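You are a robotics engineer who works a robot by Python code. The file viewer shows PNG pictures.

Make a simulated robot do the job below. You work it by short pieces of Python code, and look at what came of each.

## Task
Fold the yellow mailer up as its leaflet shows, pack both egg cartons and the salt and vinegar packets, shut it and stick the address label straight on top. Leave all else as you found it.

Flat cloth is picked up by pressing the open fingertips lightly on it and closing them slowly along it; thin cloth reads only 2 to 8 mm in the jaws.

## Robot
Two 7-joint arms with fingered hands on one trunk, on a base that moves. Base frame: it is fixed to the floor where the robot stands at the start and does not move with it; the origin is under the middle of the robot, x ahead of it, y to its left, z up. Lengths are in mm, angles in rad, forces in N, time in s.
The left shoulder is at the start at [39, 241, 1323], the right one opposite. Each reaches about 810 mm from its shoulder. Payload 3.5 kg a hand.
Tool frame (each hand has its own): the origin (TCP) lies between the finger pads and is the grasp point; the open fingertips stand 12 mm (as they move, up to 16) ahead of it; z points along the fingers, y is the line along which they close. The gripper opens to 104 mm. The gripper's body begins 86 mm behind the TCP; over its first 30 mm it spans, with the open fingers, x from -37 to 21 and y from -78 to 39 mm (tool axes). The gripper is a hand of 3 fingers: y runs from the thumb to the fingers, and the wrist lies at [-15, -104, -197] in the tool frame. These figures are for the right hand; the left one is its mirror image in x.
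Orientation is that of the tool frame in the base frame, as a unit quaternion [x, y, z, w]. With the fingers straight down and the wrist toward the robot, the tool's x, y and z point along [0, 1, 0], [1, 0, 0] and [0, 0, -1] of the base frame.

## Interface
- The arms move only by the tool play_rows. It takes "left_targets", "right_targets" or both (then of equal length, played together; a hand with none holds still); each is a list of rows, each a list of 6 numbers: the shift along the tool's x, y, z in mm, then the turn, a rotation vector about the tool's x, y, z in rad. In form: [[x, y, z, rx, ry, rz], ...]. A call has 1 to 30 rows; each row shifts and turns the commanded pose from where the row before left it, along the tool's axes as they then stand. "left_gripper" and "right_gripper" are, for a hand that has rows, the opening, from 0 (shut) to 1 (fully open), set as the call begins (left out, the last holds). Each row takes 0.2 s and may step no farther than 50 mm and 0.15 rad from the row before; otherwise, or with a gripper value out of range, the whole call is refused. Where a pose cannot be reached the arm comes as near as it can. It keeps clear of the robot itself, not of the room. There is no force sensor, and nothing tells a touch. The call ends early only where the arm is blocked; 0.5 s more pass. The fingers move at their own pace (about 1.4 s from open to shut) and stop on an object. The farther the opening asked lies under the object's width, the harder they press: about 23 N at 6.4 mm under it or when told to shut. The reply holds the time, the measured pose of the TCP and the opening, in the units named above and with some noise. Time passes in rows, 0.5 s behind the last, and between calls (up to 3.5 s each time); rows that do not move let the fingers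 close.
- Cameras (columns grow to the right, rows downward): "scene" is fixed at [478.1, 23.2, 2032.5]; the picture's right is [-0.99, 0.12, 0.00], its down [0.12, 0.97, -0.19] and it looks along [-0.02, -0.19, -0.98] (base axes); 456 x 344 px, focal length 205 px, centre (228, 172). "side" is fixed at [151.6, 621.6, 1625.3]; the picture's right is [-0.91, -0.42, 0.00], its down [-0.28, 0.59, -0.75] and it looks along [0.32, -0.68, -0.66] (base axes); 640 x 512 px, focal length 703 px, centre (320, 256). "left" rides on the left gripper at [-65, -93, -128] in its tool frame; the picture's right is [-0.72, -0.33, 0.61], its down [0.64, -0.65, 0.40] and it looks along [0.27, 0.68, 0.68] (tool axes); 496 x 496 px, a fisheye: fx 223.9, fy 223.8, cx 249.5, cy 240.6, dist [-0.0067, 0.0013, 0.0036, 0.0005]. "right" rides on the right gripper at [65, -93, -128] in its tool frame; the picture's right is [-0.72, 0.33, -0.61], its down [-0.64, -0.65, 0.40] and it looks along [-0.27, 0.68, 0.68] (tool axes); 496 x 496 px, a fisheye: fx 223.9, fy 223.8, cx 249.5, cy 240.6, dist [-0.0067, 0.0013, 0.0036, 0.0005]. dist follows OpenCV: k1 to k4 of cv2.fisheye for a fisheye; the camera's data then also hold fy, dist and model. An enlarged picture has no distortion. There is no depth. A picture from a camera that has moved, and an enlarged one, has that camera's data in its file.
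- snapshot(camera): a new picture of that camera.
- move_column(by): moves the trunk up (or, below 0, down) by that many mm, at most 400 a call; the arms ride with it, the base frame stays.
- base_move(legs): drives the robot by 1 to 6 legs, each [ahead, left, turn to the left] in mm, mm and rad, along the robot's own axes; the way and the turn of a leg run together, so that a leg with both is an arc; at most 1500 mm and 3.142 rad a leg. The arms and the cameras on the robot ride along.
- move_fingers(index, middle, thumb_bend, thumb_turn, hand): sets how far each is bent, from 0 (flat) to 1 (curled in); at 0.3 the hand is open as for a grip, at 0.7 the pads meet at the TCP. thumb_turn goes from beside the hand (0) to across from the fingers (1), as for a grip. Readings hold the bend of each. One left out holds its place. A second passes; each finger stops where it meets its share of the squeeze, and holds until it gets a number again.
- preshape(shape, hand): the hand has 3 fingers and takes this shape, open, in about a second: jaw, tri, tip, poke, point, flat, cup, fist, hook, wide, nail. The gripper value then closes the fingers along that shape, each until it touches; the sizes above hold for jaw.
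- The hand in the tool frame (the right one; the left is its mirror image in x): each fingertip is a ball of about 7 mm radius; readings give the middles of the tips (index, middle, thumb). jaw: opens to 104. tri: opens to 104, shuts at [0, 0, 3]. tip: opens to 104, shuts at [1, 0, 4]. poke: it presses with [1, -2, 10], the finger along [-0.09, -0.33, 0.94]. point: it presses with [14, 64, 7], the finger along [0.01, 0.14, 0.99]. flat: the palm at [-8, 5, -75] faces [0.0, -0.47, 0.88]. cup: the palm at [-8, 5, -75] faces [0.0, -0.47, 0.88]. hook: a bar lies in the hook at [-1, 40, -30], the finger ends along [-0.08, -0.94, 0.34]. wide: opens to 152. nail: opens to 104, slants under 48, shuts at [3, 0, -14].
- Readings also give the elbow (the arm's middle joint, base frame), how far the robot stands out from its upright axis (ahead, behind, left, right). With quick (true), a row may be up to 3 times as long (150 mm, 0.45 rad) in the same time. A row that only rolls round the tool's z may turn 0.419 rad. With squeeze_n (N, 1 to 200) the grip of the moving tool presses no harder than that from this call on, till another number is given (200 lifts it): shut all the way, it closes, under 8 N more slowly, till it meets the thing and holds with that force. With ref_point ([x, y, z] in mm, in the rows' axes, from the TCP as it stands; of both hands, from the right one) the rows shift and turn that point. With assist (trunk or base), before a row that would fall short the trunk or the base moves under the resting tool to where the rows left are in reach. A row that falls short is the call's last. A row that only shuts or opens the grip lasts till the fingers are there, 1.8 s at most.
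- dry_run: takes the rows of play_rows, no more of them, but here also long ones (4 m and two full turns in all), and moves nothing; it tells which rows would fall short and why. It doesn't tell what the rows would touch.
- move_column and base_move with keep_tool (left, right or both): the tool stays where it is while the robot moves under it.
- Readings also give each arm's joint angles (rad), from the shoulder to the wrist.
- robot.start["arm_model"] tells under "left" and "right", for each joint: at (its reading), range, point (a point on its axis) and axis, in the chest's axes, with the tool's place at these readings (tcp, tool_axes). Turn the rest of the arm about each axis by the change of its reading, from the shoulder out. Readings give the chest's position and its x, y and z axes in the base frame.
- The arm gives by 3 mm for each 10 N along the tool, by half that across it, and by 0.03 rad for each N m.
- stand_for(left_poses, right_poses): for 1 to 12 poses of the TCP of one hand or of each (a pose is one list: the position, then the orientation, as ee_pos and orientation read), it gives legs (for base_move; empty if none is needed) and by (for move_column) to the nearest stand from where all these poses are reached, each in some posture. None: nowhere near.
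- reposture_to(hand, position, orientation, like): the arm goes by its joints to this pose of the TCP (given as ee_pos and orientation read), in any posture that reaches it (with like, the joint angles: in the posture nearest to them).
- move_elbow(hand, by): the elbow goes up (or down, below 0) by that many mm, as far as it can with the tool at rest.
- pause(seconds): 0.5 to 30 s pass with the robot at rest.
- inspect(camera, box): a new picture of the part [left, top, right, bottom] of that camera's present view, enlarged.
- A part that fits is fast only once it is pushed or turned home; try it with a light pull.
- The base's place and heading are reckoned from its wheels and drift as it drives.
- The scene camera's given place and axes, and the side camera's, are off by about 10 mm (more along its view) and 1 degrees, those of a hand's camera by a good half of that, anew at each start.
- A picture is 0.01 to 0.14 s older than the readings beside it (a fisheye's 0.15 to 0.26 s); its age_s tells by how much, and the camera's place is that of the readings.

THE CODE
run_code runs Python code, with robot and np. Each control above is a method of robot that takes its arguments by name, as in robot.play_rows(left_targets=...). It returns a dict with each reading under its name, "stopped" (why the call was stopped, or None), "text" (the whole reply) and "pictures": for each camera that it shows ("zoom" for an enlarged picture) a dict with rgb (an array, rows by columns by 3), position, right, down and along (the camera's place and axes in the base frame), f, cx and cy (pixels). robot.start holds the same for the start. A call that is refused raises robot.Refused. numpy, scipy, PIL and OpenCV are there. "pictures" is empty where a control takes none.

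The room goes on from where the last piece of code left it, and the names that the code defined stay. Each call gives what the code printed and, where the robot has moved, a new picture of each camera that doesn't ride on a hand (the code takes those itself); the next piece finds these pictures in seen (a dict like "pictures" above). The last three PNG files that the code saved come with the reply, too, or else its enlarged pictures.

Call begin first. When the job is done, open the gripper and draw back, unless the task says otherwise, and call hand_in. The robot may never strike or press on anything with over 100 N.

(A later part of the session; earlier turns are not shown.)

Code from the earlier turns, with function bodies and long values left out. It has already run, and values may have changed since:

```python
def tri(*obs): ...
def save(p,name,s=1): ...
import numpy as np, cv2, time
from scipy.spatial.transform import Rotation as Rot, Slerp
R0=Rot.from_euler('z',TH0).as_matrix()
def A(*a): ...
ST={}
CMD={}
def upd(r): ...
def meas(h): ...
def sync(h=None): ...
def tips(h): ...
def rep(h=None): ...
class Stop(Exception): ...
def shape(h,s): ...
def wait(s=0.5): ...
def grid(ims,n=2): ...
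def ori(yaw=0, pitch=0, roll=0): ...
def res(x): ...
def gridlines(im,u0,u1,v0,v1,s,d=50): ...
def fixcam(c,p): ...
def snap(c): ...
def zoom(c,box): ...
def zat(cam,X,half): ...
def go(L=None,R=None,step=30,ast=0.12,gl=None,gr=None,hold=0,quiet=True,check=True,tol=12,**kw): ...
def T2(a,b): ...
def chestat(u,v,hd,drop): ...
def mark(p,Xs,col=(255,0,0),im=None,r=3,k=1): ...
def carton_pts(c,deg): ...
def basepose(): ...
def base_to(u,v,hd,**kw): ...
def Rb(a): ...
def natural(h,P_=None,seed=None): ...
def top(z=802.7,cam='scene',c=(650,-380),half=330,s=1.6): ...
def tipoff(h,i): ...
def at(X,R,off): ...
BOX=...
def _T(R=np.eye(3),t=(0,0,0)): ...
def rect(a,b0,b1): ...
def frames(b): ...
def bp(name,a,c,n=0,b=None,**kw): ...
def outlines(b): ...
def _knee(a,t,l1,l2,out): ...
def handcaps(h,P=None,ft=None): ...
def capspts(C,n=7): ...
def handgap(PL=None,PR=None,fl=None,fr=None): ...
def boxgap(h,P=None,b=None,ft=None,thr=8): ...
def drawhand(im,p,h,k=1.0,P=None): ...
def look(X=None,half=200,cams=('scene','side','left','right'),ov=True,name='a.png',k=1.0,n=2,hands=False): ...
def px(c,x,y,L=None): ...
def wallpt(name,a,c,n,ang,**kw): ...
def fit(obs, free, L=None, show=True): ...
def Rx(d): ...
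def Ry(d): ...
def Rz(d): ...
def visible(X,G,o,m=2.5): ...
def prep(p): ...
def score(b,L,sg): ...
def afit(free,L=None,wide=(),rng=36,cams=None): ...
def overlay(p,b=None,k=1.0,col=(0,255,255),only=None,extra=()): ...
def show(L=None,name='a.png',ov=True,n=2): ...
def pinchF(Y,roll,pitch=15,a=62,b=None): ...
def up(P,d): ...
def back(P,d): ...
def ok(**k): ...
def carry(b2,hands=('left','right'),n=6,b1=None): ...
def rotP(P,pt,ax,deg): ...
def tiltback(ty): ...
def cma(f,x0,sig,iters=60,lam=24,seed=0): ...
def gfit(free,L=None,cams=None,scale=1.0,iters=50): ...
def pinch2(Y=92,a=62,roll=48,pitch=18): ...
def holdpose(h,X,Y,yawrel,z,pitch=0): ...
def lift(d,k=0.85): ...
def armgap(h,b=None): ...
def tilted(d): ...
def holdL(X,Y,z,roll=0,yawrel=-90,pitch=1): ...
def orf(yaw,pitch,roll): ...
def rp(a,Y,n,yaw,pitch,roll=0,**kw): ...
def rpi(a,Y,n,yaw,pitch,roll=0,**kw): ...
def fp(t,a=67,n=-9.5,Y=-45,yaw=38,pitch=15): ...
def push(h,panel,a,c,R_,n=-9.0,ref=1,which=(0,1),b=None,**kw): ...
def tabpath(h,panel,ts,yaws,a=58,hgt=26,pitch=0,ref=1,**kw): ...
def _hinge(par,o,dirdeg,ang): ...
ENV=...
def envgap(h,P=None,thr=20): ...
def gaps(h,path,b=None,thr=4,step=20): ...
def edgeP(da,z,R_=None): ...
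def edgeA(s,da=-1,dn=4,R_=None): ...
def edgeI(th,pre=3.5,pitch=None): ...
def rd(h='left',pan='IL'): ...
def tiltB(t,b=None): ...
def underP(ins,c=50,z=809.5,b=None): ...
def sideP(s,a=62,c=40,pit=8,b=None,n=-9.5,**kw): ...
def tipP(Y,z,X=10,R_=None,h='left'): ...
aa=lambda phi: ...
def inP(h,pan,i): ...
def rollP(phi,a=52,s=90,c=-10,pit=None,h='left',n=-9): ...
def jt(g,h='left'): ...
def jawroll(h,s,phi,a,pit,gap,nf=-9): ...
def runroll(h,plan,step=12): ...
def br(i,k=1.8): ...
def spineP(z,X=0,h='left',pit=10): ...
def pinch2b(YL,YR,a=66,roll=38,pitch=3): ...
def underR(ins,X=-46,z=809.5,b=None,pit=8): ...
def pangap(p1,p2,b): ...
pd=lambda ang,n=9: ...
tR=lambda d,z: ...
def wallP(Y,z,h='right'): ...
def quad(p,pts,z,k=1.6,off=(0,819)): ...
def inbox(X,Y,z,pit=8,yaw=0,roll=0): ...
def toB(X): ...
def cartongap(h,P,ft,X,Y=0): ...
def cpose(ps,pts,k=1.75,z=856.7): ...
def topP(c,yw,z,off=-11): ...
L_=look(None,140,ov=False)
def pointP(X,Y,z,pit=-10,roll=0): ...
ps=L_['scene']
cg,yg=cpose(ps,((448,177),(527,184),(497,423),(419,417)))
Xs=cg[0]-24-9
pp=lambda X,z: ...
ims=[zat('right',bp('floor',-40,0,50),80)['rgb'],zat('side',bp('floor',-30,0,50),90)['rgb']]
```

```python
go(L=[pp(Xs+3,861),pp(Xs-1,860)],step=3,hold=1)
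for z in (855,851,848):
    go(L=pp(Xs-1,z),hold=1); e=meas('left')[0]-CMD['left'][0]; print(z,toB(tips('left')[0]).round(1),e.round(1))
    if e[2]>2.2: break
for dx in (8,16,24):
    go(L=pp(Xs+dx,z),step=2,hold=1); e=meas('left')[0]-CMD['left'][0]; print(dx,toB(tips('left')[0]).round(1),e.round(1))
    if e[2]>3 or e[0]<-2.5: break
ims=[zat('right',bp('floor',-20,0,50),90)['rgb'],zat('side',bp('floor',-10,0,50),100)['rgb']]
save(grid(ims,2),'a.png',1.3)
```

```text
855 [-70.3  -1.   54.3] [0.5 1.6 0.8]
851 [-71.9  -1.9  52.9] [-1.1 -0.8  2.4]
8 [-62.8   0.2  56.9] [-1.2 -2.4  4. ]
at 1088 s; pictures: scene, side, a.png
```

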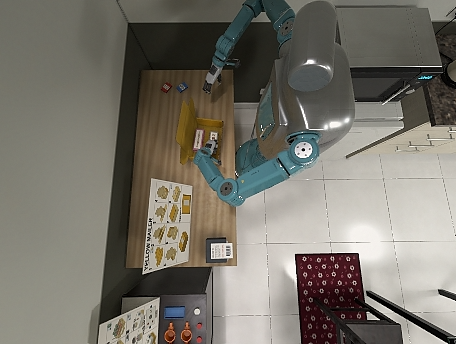

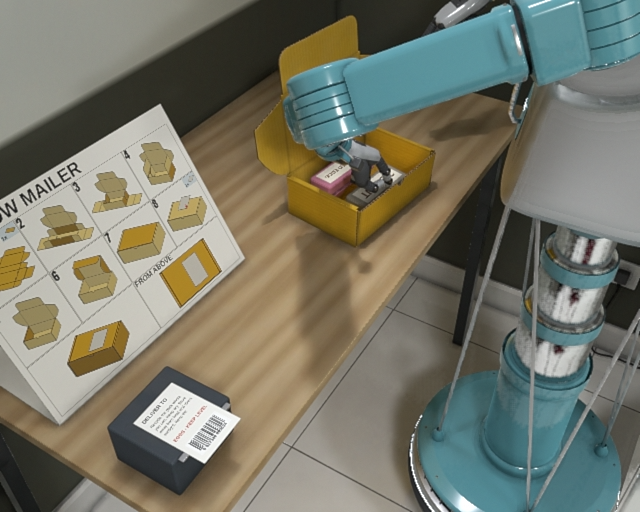

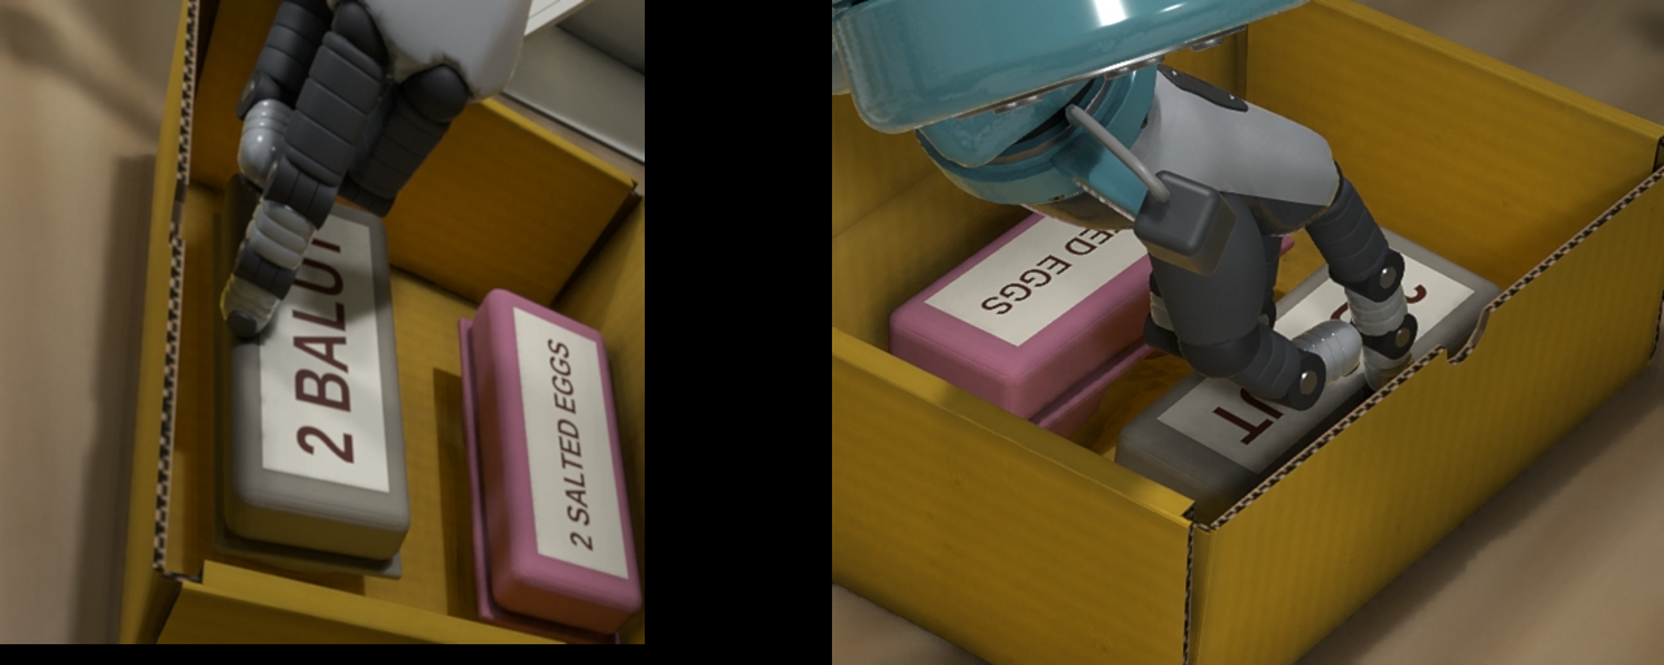

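```python
go(L=[pp(Xs+6,858),pp(Xs+5,866),pp(Xs+8,900)],step=4); go(L=[inbox(-30,100,975,0,-90),inbox(-25,230,975,0,-90)],step=22)
shape('left','wide'); go(L=CMD['left'],gl=1.0,hold=5); print(ST['left_fingertips']); rep('left')
WT={1.0:np.array(ST['left_fingertips'])}
ims=[zat('right',meas('left')[0]+A(0,0,30),120)['rgb'],zat('side',meas('left')[0]+A(0,0,30),120)['rgb']]
go(L=CMD['left'],gl=0.87,hold=4); print(ST['left_fingertips']); rep('left'); WT[0.87]=np.array(ST['left_fingertips'])
go(L=CMD['left'],gl=1.0,hold=4)
save(grid(ims,2),'b.png',1.3)
L_=look(None,140,ov=False)
```

```text
[[-6.4, 82.8, -15.3], [10.6, 83.6, -12.9], [0.1, -83.3, -14.3]]
left tcp [ 587.9 -115.1  972.7] err [-0.5  3.9 -2.3] [-0.1 -0.1  0. ] w 151.8 bend [0.14, 0.16, 0.0, 1.0] q [ 1.38  0.93 -1.78  1.49  2.17 -0.98 -1.47] elb [ 391.  103. 1284.]
[[-6.0, 72.9, -6.9], [11.1, 72.8, -4.7], [0.7, -74.2, -6.6]]
left tcp [ 587.9 -115.1  972.7] err [-0.5  3.9 -2.3] [-0.1  0.   0. ] w 132.8 bend [0.22, 0.22, 0.0, 1.0] q [ 1.38  0.93 -1.78  1.49  2.17 -0.98 -1.47] elb [ 391.  103. 1284.]
at 1100 s; pictures: scene, side, b.png, a.png
```

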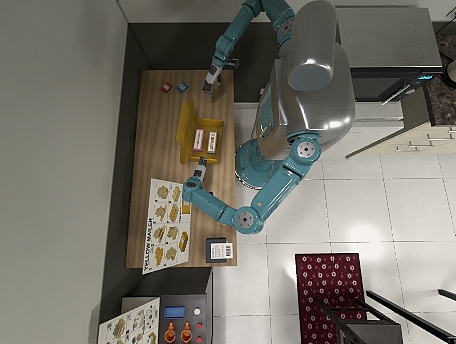

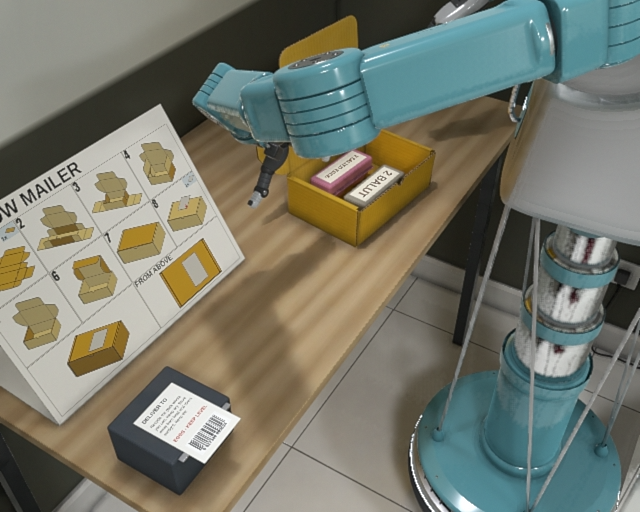

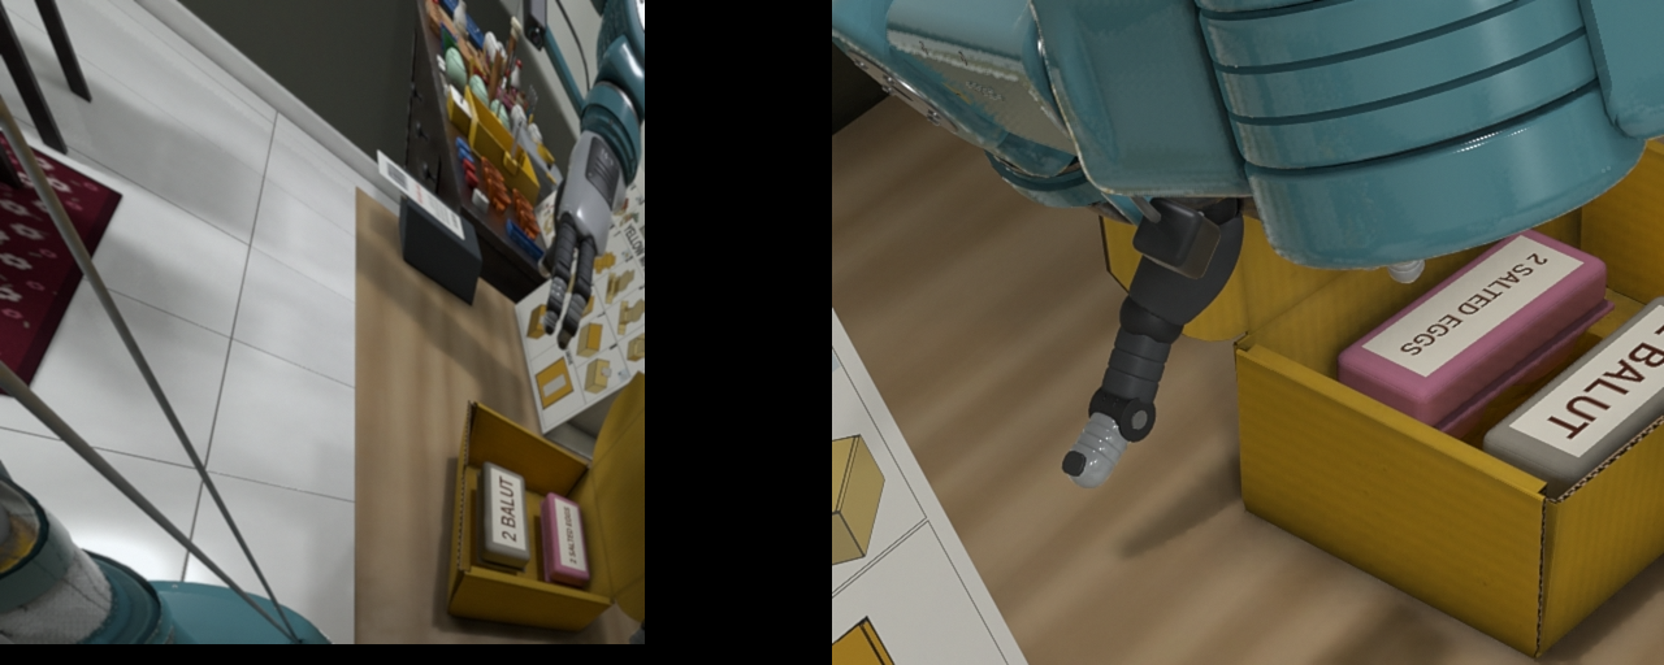

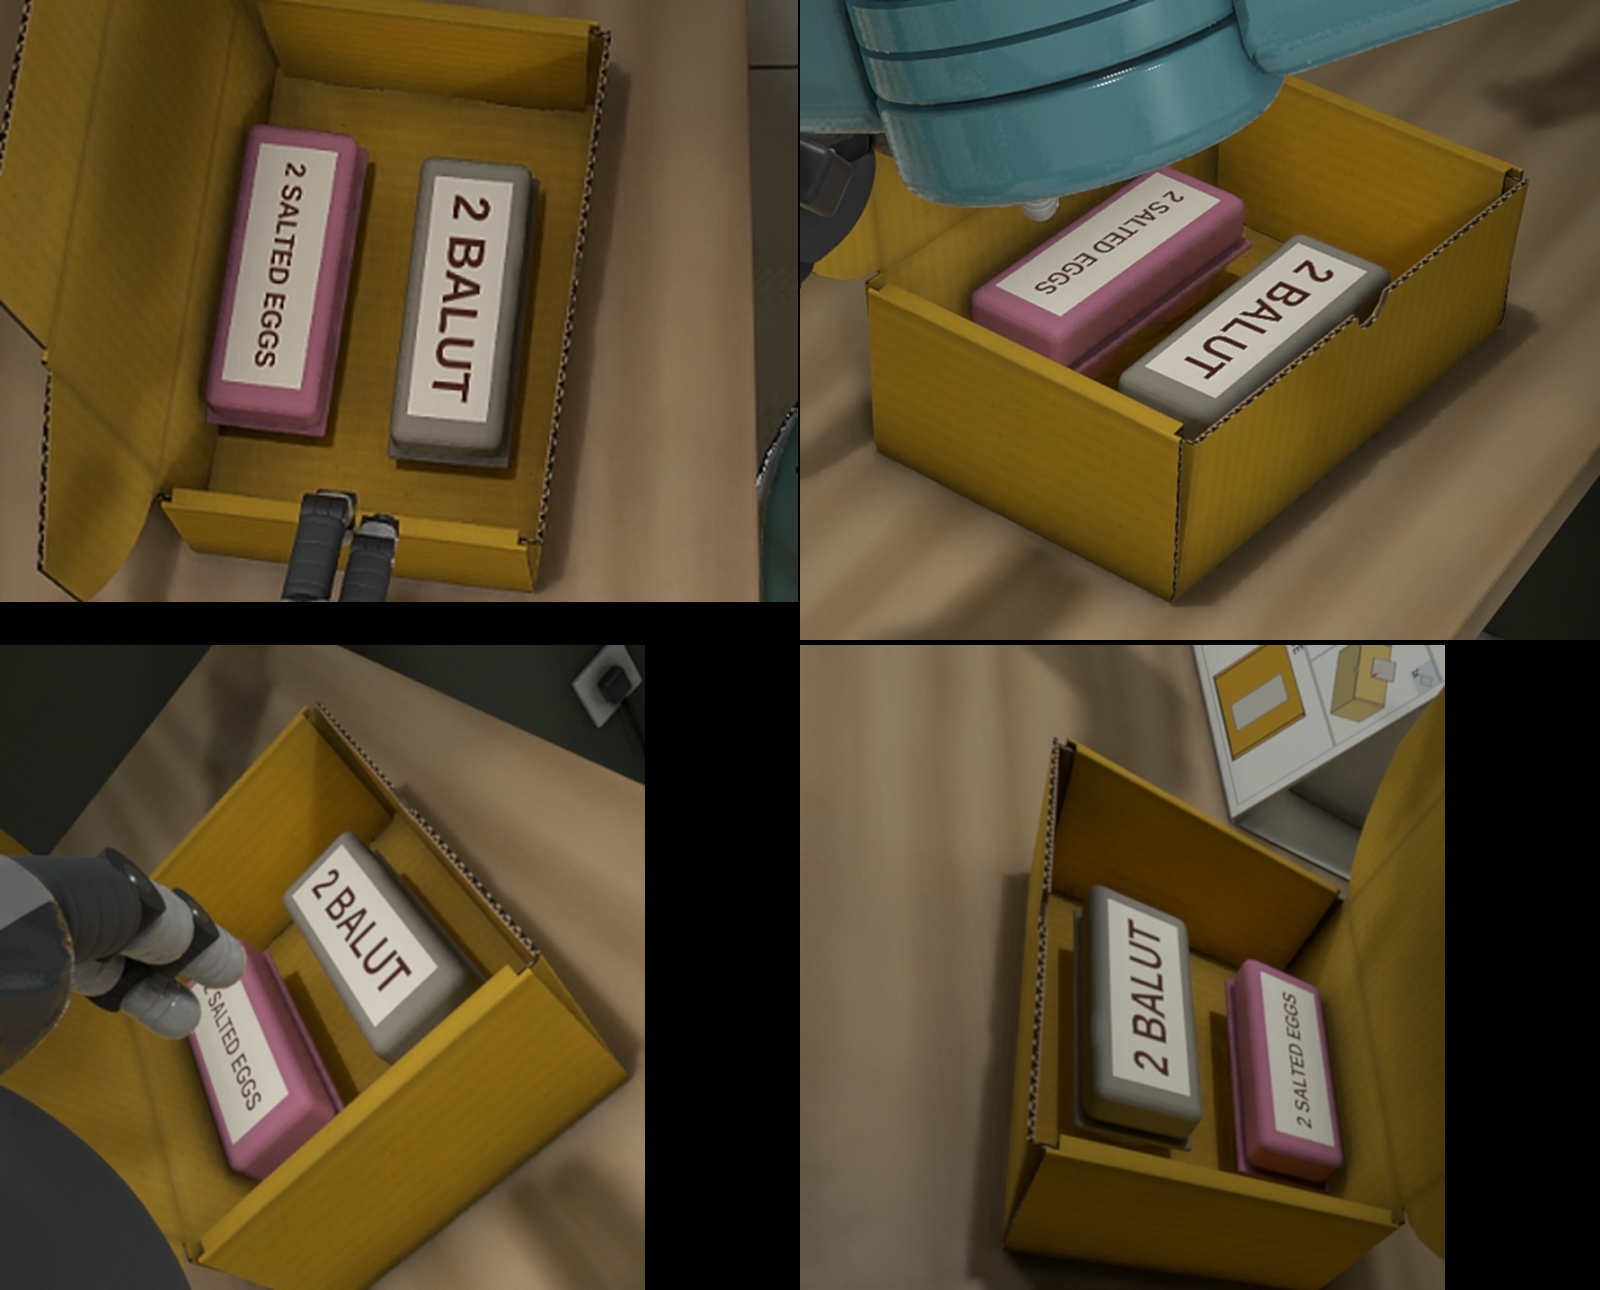

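```python
ps=L_['scene']; cg,yg=cpose(ps,((435,175),(513,181),(486,421),(407,415)))
wp=lambda X,z,yw=yg:inbox(X-1,cg[1],z,0,-90+yw)
print(boxgap('left',wp(cg[0],842),thr=12),ok(L=[wp(cg[0],950),wp(cg[0],842)]))
go(L=[wp(cg[0],960),wp(cg[0],870)],step=22,hold=1)
for z in (855,848,843):
    go(L=wp(cg[0],z),step=6,hold=1); e=meas('left')[0]-CMD['left'][0]; print(z,[toB(t).round(0) for t in tips('left')],e.round(1))
    if e[2]>2.2: raise Stop('contact')
go(L=CMD['left'],gl=0.75,squeeze_n=8,hold=6); rep('left'); print([toB(t).round(0) for t in tips('left')])
ims=[zat('right',bp('floor',-20,0,50),100)['rgb'],zat('side',bp('floor',-10,0,50),110)['rgb']]
save(grid(ims,2),'a.png',1.3)
```

```text
[-30.6   1.3  54.9] 1.9 115.7
[] ok
855 [array([-36., -80.,  66.]), array([-18., -81.,  65.]), array([-33.,  87.,  66.])] [ 0.8  1.2 -1.5]
848 [array([-36., -81.,  59.]), array([-18., -81.,  58.]), array([-34.,  87.,  59.])] [ 0.5  0.8 -1.8]
843 [array([-35., -81.,  53.]), array([-17., -82.,  53.]), array([-33.,  86.,  54.])] [ 0.8 -0.  -2.4]
left tcp [ 553.4 -344.7  841.7] err [ 2.7  0.1 -1.3] [ 0.1 -0.5 -0.2] w 139.3 bend [0.2, 0.22, 0.0, 1.0] q [ 1.16  0.34 -1.92  1.3   1.89 -0.52 -1.05] elb [ 456.  -47. 1198.]
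[array([-32., -74.,  48.]), array([-16., -71.,  46.]), array([-31.,  80.,  50.])]
at 1108 s; pictures: scene, side, a.png
```

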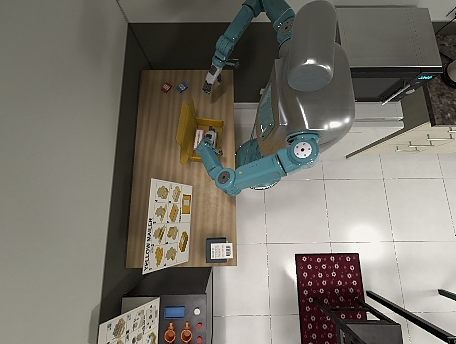

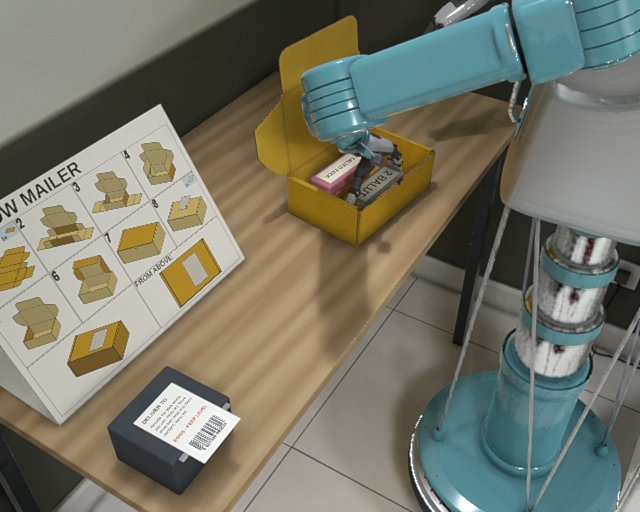

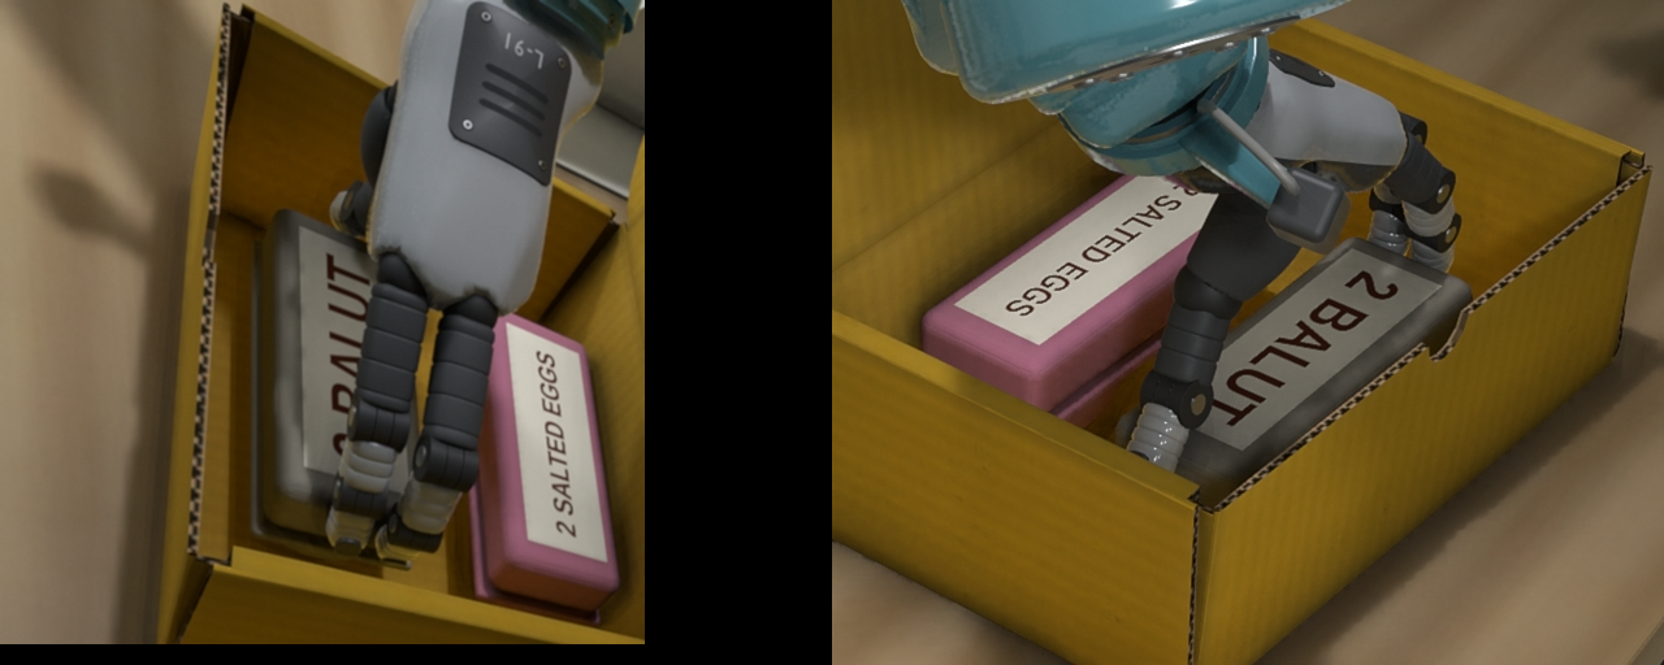

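```python
go(L=wp(cg[0],845),hold=1)
go(L=wp(cg[0]+12,845,1.2),step=3); go(L=wp(cg[0]+23,845,0.6),step=3,hold=1); rep('left')
ims=[zat('right',bp('floor',0,0,50),100)['rgb']]
go(L=wp(cg[0]+23,843,0.6),hold=1)
go(L=CMD['left'],gl=1.0,hold=5)
go(L=up(CMD['left'],25),step=6); go(L=[inbox(-20,20,960,0,-90),inbox(-25,240,975,0,-90)],step=22)
shape('left','jaw')
L_=look(None,140,ov=False)
```

```text
left tcp [ 573.5 -347.5  845.9] err [-0.1  0.4  0.9] [-0.1 -0.1  0.1] w 134.9 bend [0.21, 0.23, 0.0, 1.0] q [ 1.13  0.3  -1.84  1.17  1.96 -0.62 -1.18] elb [ 454.  -61. 1192.]
at 1119 s; pictures: scene, side, a.png
```

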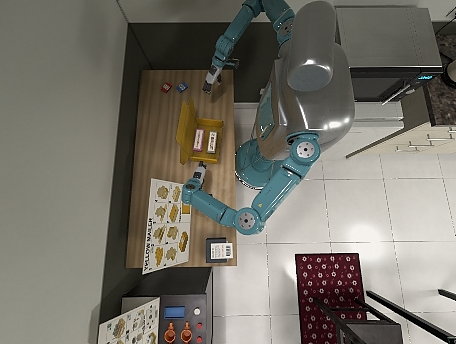

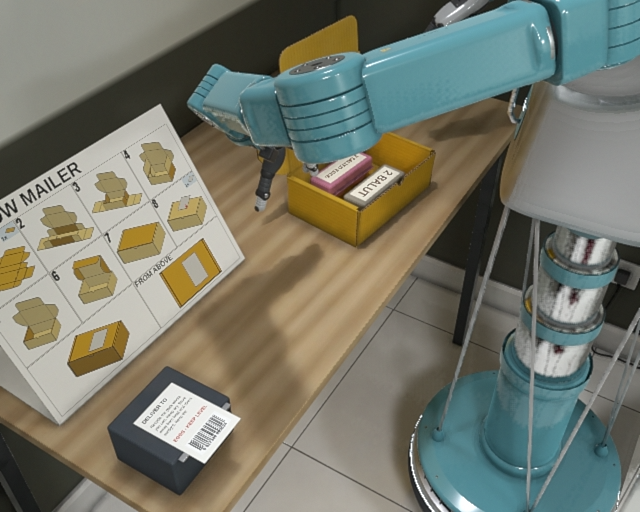

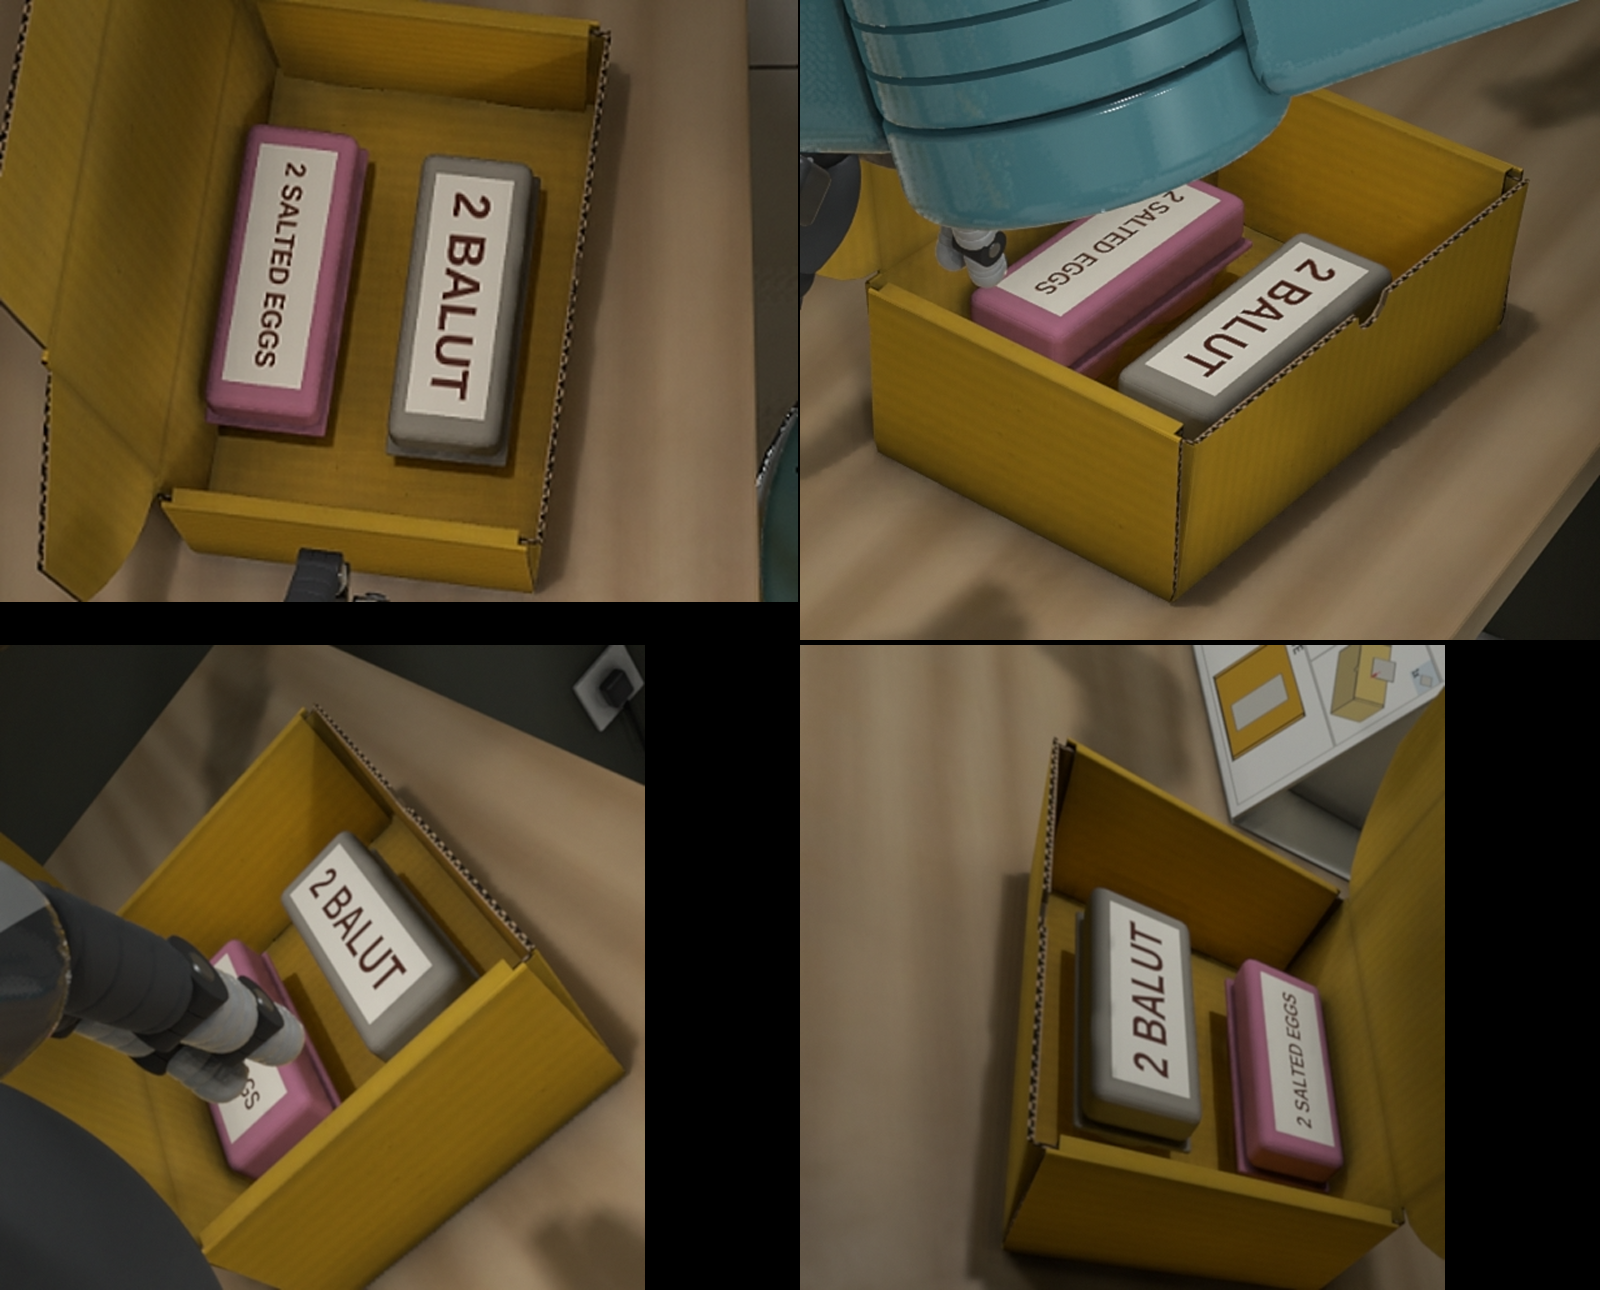

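```python
save(ims[0],'b.png',1.8)
```

```text
at 1119 s; pictures: b.png
```

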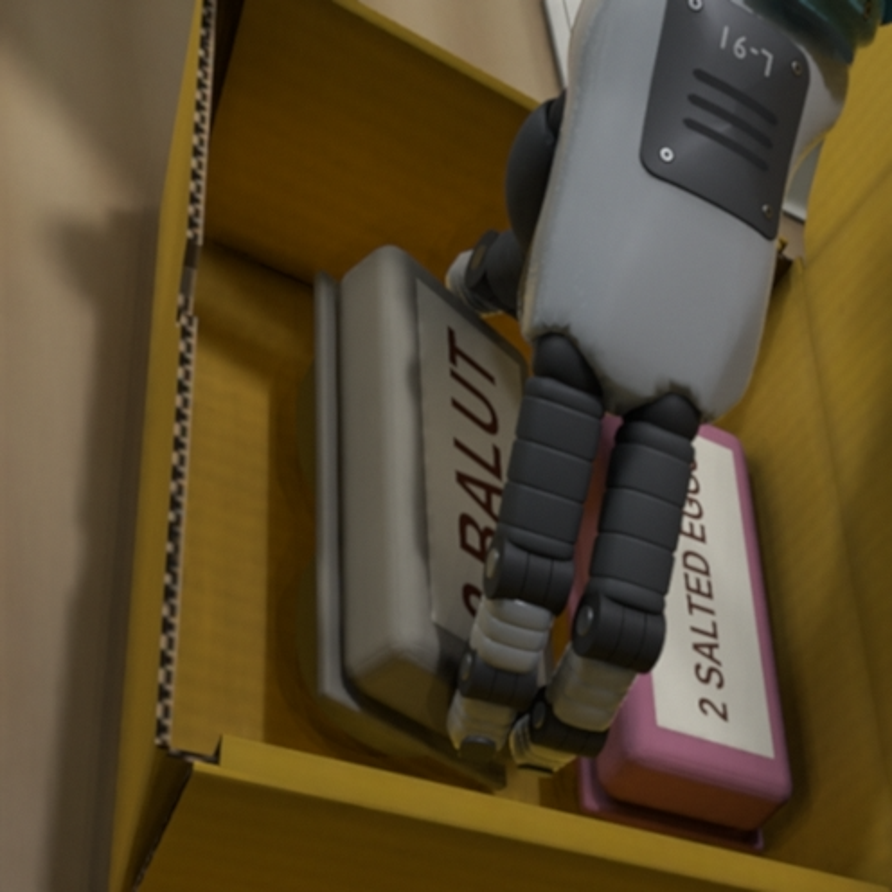

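```python
ps=L_['scene']; cg,yg=cpose(ps,((435,173),(514,179),(484,420),(405,413)))
go(L=(A(500,-40,1060),ori(-50,5)),step=25); rep()
def tobase(P): 
    return list(R0@P[0])+list(Rot.from_matrix(R0@P[1]).as_quat())
PB=(A(753.8,-740,812),ori(-51.2,0)); PR_=(A(856.5,-738.9,812),ori(-36.4,0))
for P in (PB,PR_):
    r=robot.stand_for(right_poses=[tobase(P),tobase(up(P,60))]); print(r['text'][:400])
print(ok(R=[up(PB,100),PB]))
print(basepose())
```

```text
[-30.2   0.5  54.9] 1.3 116.0
left tcp [ 499.9  -37.6 1059.7] err [-0.1  2.4 -0.3] [-0.2 -0.4 -0. ] w 98.2 bend [0.31, 0.3, 0.28, 0.97] q [ 1.5   1.68 -1.79  2.2   1.76 -0.61 -0.57] elb [ 190.  176. 1330.]
right tcp [ 531.2 -605.2  999.7] err [ 2.  -1.7 -0.3] [-0.1  0.  -0.1] w 62.3 bend [0.46, 0.46, 0.47, 1.0] q [ 0.84  1.31 -1.24  2.22  1.03 -0.72  0.22] elb [ 284. -893. 1268.]
legs: []
by: -200.0
legs: [[75.0, 0.0, 0.0]]
by: -200.0
ok
(np.float64(162.6320994560497), np.float64(-368.2710146434519), np.float64(0.34377467707849424))
at 1121 s; pictures: scene, side
```

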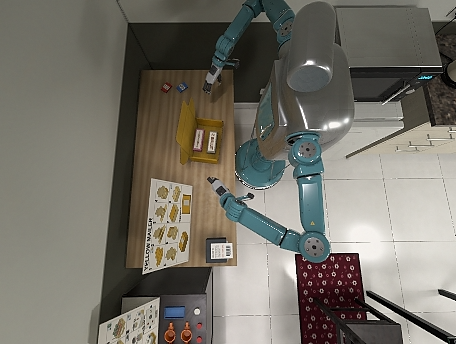

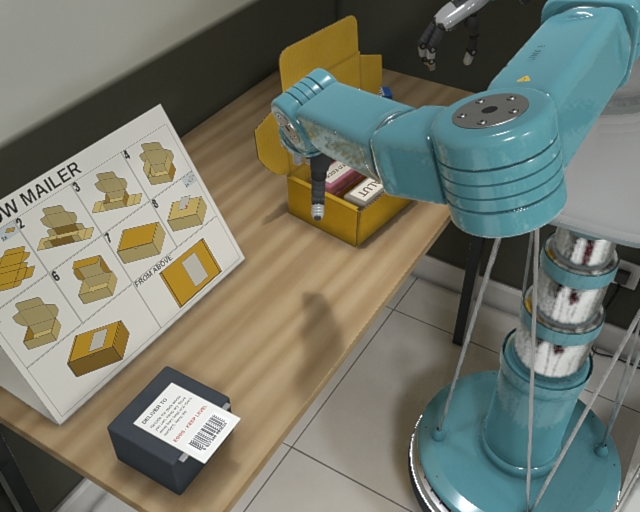

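```python
r=upd(robot.move_column(by=-100,keep_tool='both')); print(r['stopped']); sync('left'); sync('right'); rep()
pth=[(A(600,-700,960),ori(0,0)),up(PB,110),up(PB,45)]
ENV['pack']=(A(712,-785,800),A(898,-698,811))
print(gaps('right',pth),ok(R=pth))
go(R=pth,step=25,gr=0.68); rep('right'); print(armgap('right'))
L_=look(A(775,-740,810),90,cams=('scene','side','right'),ov=False)
```

```text
None
left tcp [ 499.9  -37.5 1059.9] err [0. 0. 0.] [0. 0. 0.] w 98.2 bend [0.31, 0.3, 0.28, 0.97] q [ 1.69  1.79 -1.54  2.31  1.9  -0.92 -0.46] elb [ 177.  174. 1234.]
right tcp [ 531.  -604.3  999.8] err [0. 0. 0.] [0. 0. 0.] w 62.3 bend [0.46, 0.46, 0.47, 1.0] q [ 1.07  1.44 -1.09  2.41  1.29 -0.91  0.22] elb [ 283. -901. 1206.]
{} ok
right tcp [ 753.7 -740.9  857.2] err [-0.1 -0.9  0.2] [-0.2 -0.2 -0.2] w 71.2 bend [0.43, 0.43, 0.43, 0.99] q [ 1.02  0.72 -1.1   1.33  0.45 -1.39  1.52] elb [ 423. -782. 1099.]
(87, 'DR')
at 1128 s; pictures: scene, side, a.png
```

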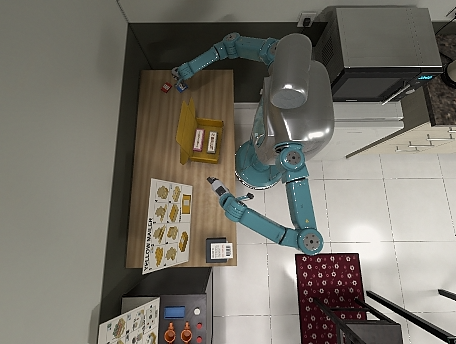

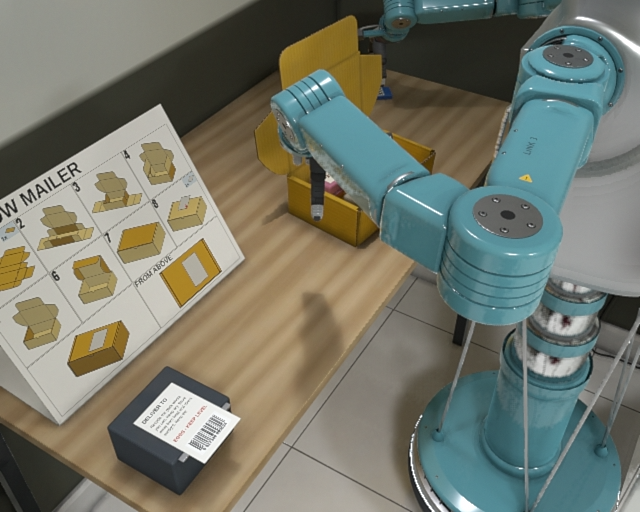

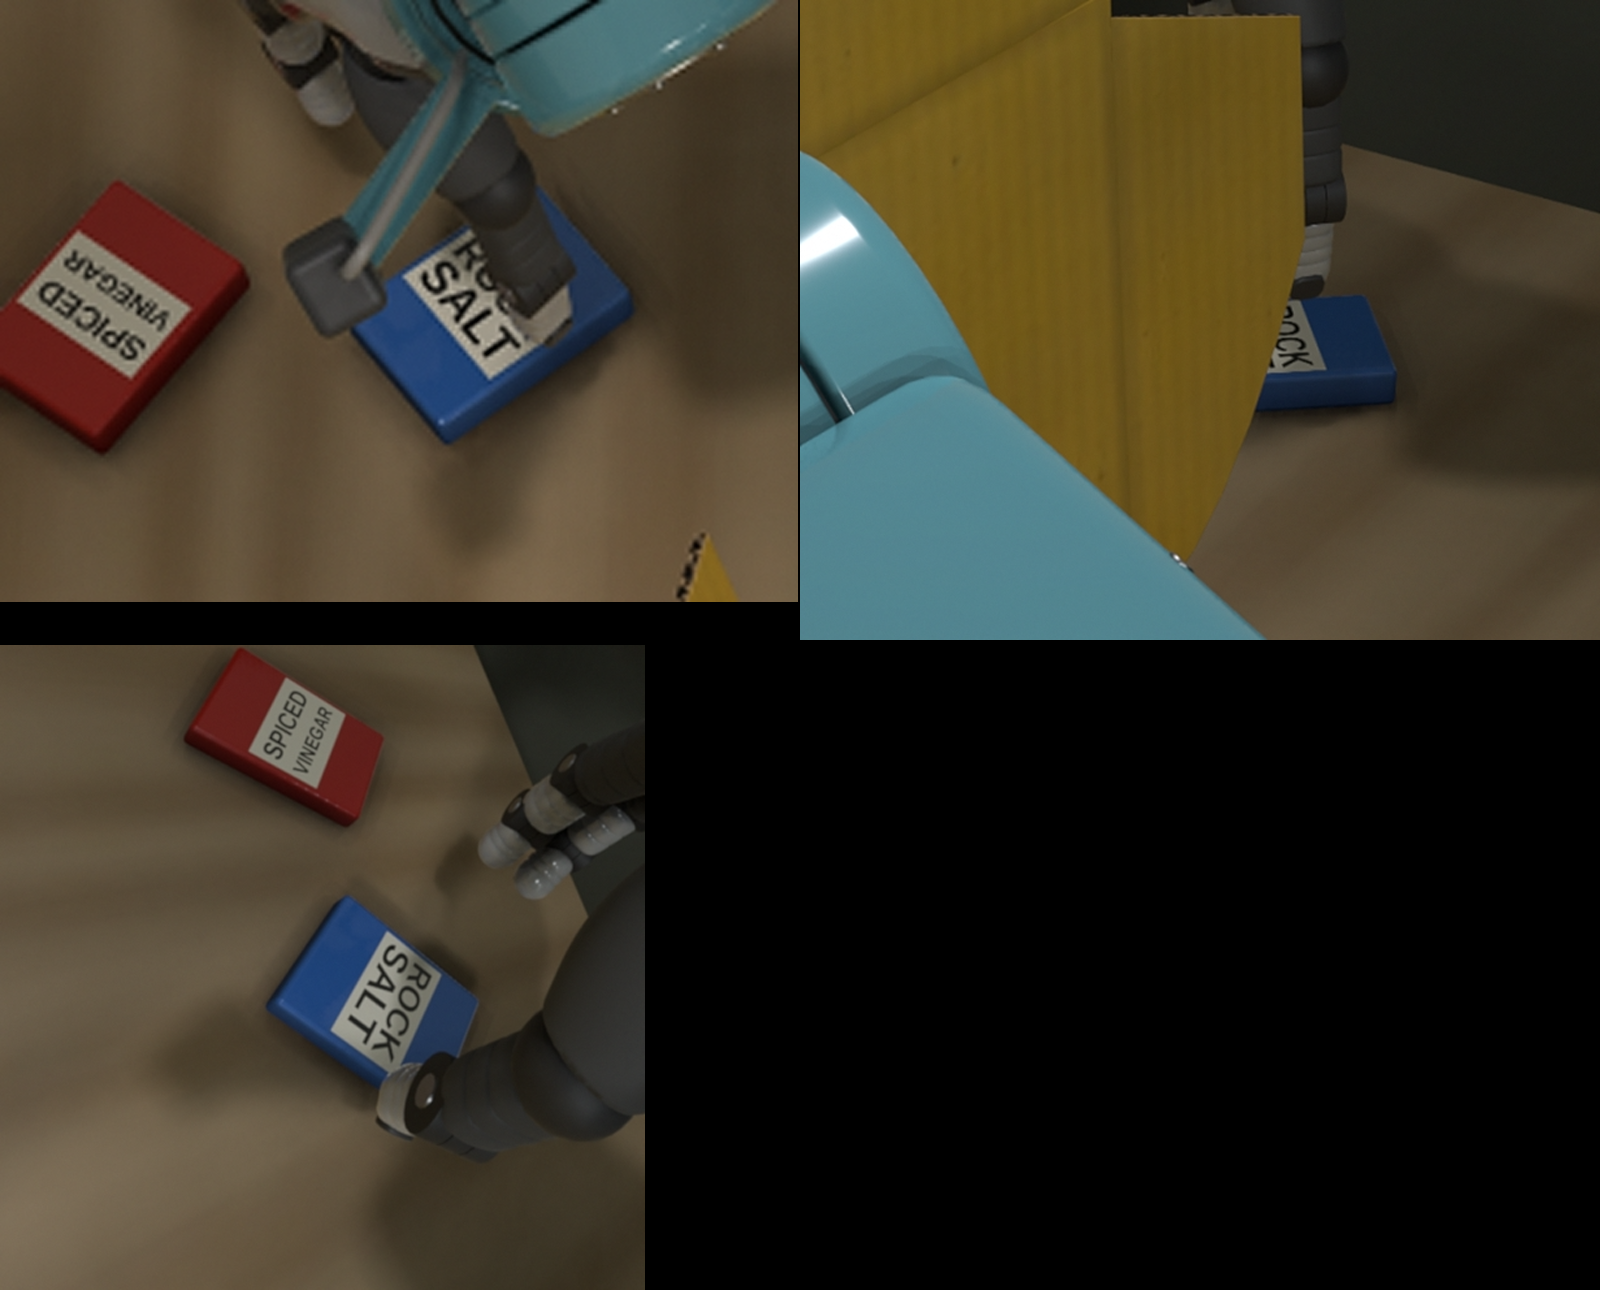

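```python
def t2(a,b,c1='scene',c2='right',L=None):
    L=L or L_; f=lambda c,q:(L[c],(q[0]-L[c]['off'][0])/L[c]['k'],(q[1]-L[c]['off'][1])/L[c]['k']); return tri(f(c1,a),f(c2,b))
for a,b in (((403,271),(387,933)),((492,379),(331,1030))): print('blue',t2(a,b))
Rr=np.array([t2(a,b)[0] for a,b in (((191,309),(318,787)),((131,379),(250,751)),((16,299),(286,679)),((78,232),(346,716)))]); print(Rr.round(1),Rr.mean(0).round(1))
PB=(A(753.8,-739.5,812.5),ori(-51.2,0))
go(R=up(PB,10),step=12); go(R=PB,step=4,hold=1); rep('right'); print(tips('right').round(1))
go(R=PB,gr=0.0,squeeze_n=8,hold=7); rep('right')
go(R=up(PB,10),step=4); go(R=up(PB,40),step=10); rep('right')
look(A(755,-740,835),80,cams=('scene','right'),ov=False)
```

```text
blue (array([ 763.53, -712.25,  861.88]), [1.7, 1.7])
blue (array([ 746.48, -703.42,  831.9 ]), [0.6, 0.6])
[[ 841.5 -755.5  784. ]
 [ 852.4 -724.7  796.8]
 [ 885.1 -748.6  798. ]
 [ 871.  -773.8  793.3]] [ 862.5 -750.7  793. ]
right tcp [ 754.4 -740.1  812.7] err [ 0.6 -0.6  0.2] [-0.2 -0.3 -0.2] w 71.2 bend [0.43, 0.43, 0.43, 0.99] q [ 0.99  0.67 -1.15  1.2   0.43 -1.27  1.55] elb [ 426. -770. 1085.]
[[ 785.9 -768.4  809. ]
 [ 771.6 -779.3  809.2]
 [ 727.2 -706.4  809.3]]
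right tcp [ 754.4 -740.   812.9] err [ 0.6 -0.5  0.4] [-0.2 -0.3 -0.2] w 38.3 bend [0.56, 0.56, 0.54, 1.0] q [ 0.99  0.67 -1.15  1.2   0.42 -1.28  1.56] elb [ 426. -770. 1085.]
right tcp [ 753.4 -740.8  853.7] err [-0.4 -1.3  1.2] [-0.2 -0.2 -0.2] w 38.6 bend [0.56, 0.56, 0.54, 1.0] q [ 1.02  0.72 -1.12  1.32  0.46 -1.38  1.53] elb [ 423. -782. 1098.]
at 1134 s; pictures: scene, side, a.png
```

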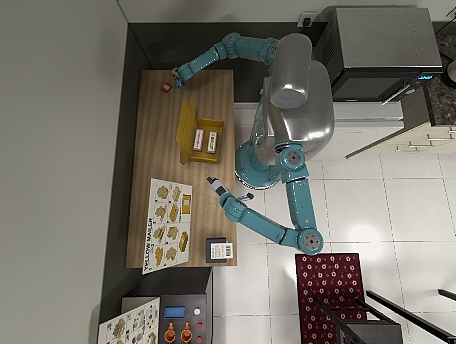

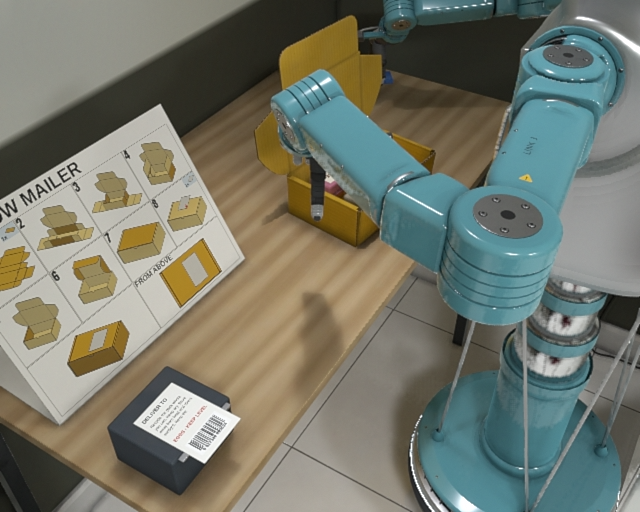

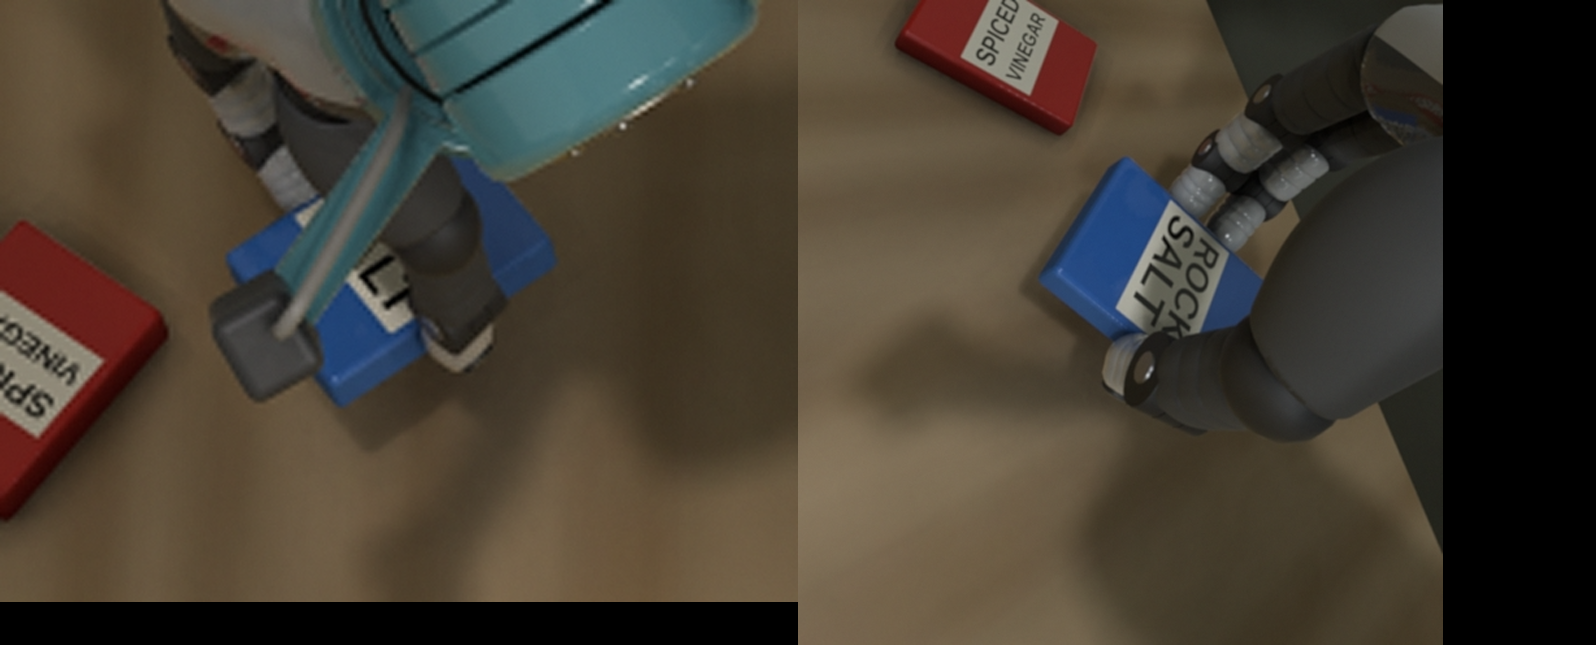

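```python
pth=[up(PB,100),(A(600,-700,950),ori(-10,0)),inbox(-35,-220,950,0,10)]
print(gaps('right',pth),ok(R=pth))
go(R=pth,step=22)
r=upd(robot.move_column(by=90,keep_tool='both')); print(r['stopped']); sync('left'); sync('right'); rep()
for yw in (0,90):
    P=inbox(-30,32,870,0,yw); print(yw,ok(R=[inbox(-30,-100,940,0,yw/2),up(P,60),P]),boxgap('right',P,thr=15),boxgap('right',P,BOX,jt(0.5,'right'),thr=15))
```

```text
{} right hand would fall short: row 4 (row 4: joint 4 at its end (1 is at the shoulder); short by 51.0 mm and 0.07 rad; the last pose is in reach with th
DRY: ['right hand would fall short: row 17, 18, 19 (row 17: joint 4 at its end (1 is at the shoulder); short by 10.0 mm and 0.017 rad; the last pose is in reach with the trunk moved by 50.0 mm; with assist the robot looks for a place from which the rows are in reach)', 'right fingertips at the last pose, as now bent (base frame): [[474.0, -616.0, 946.0], [473.0, -632.0, 946.0], [418.0, -616.0, 946.0]]']
Traceback (most recent call last):
  File "code165", line 3, in <module>
    go(R=pth,step=22)
    ~~^^^^^^^^^^^^^^^
  File "code18", line 26, in go
    if 'every row is in reach' not in t: print('DRY:',t.split('\n')[0:2]); raise Stop('dry')
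                                                                           ^^^^^^^^^^^^^^^^^
Stop: dry
at 1134 s; pictures: scene, side
```

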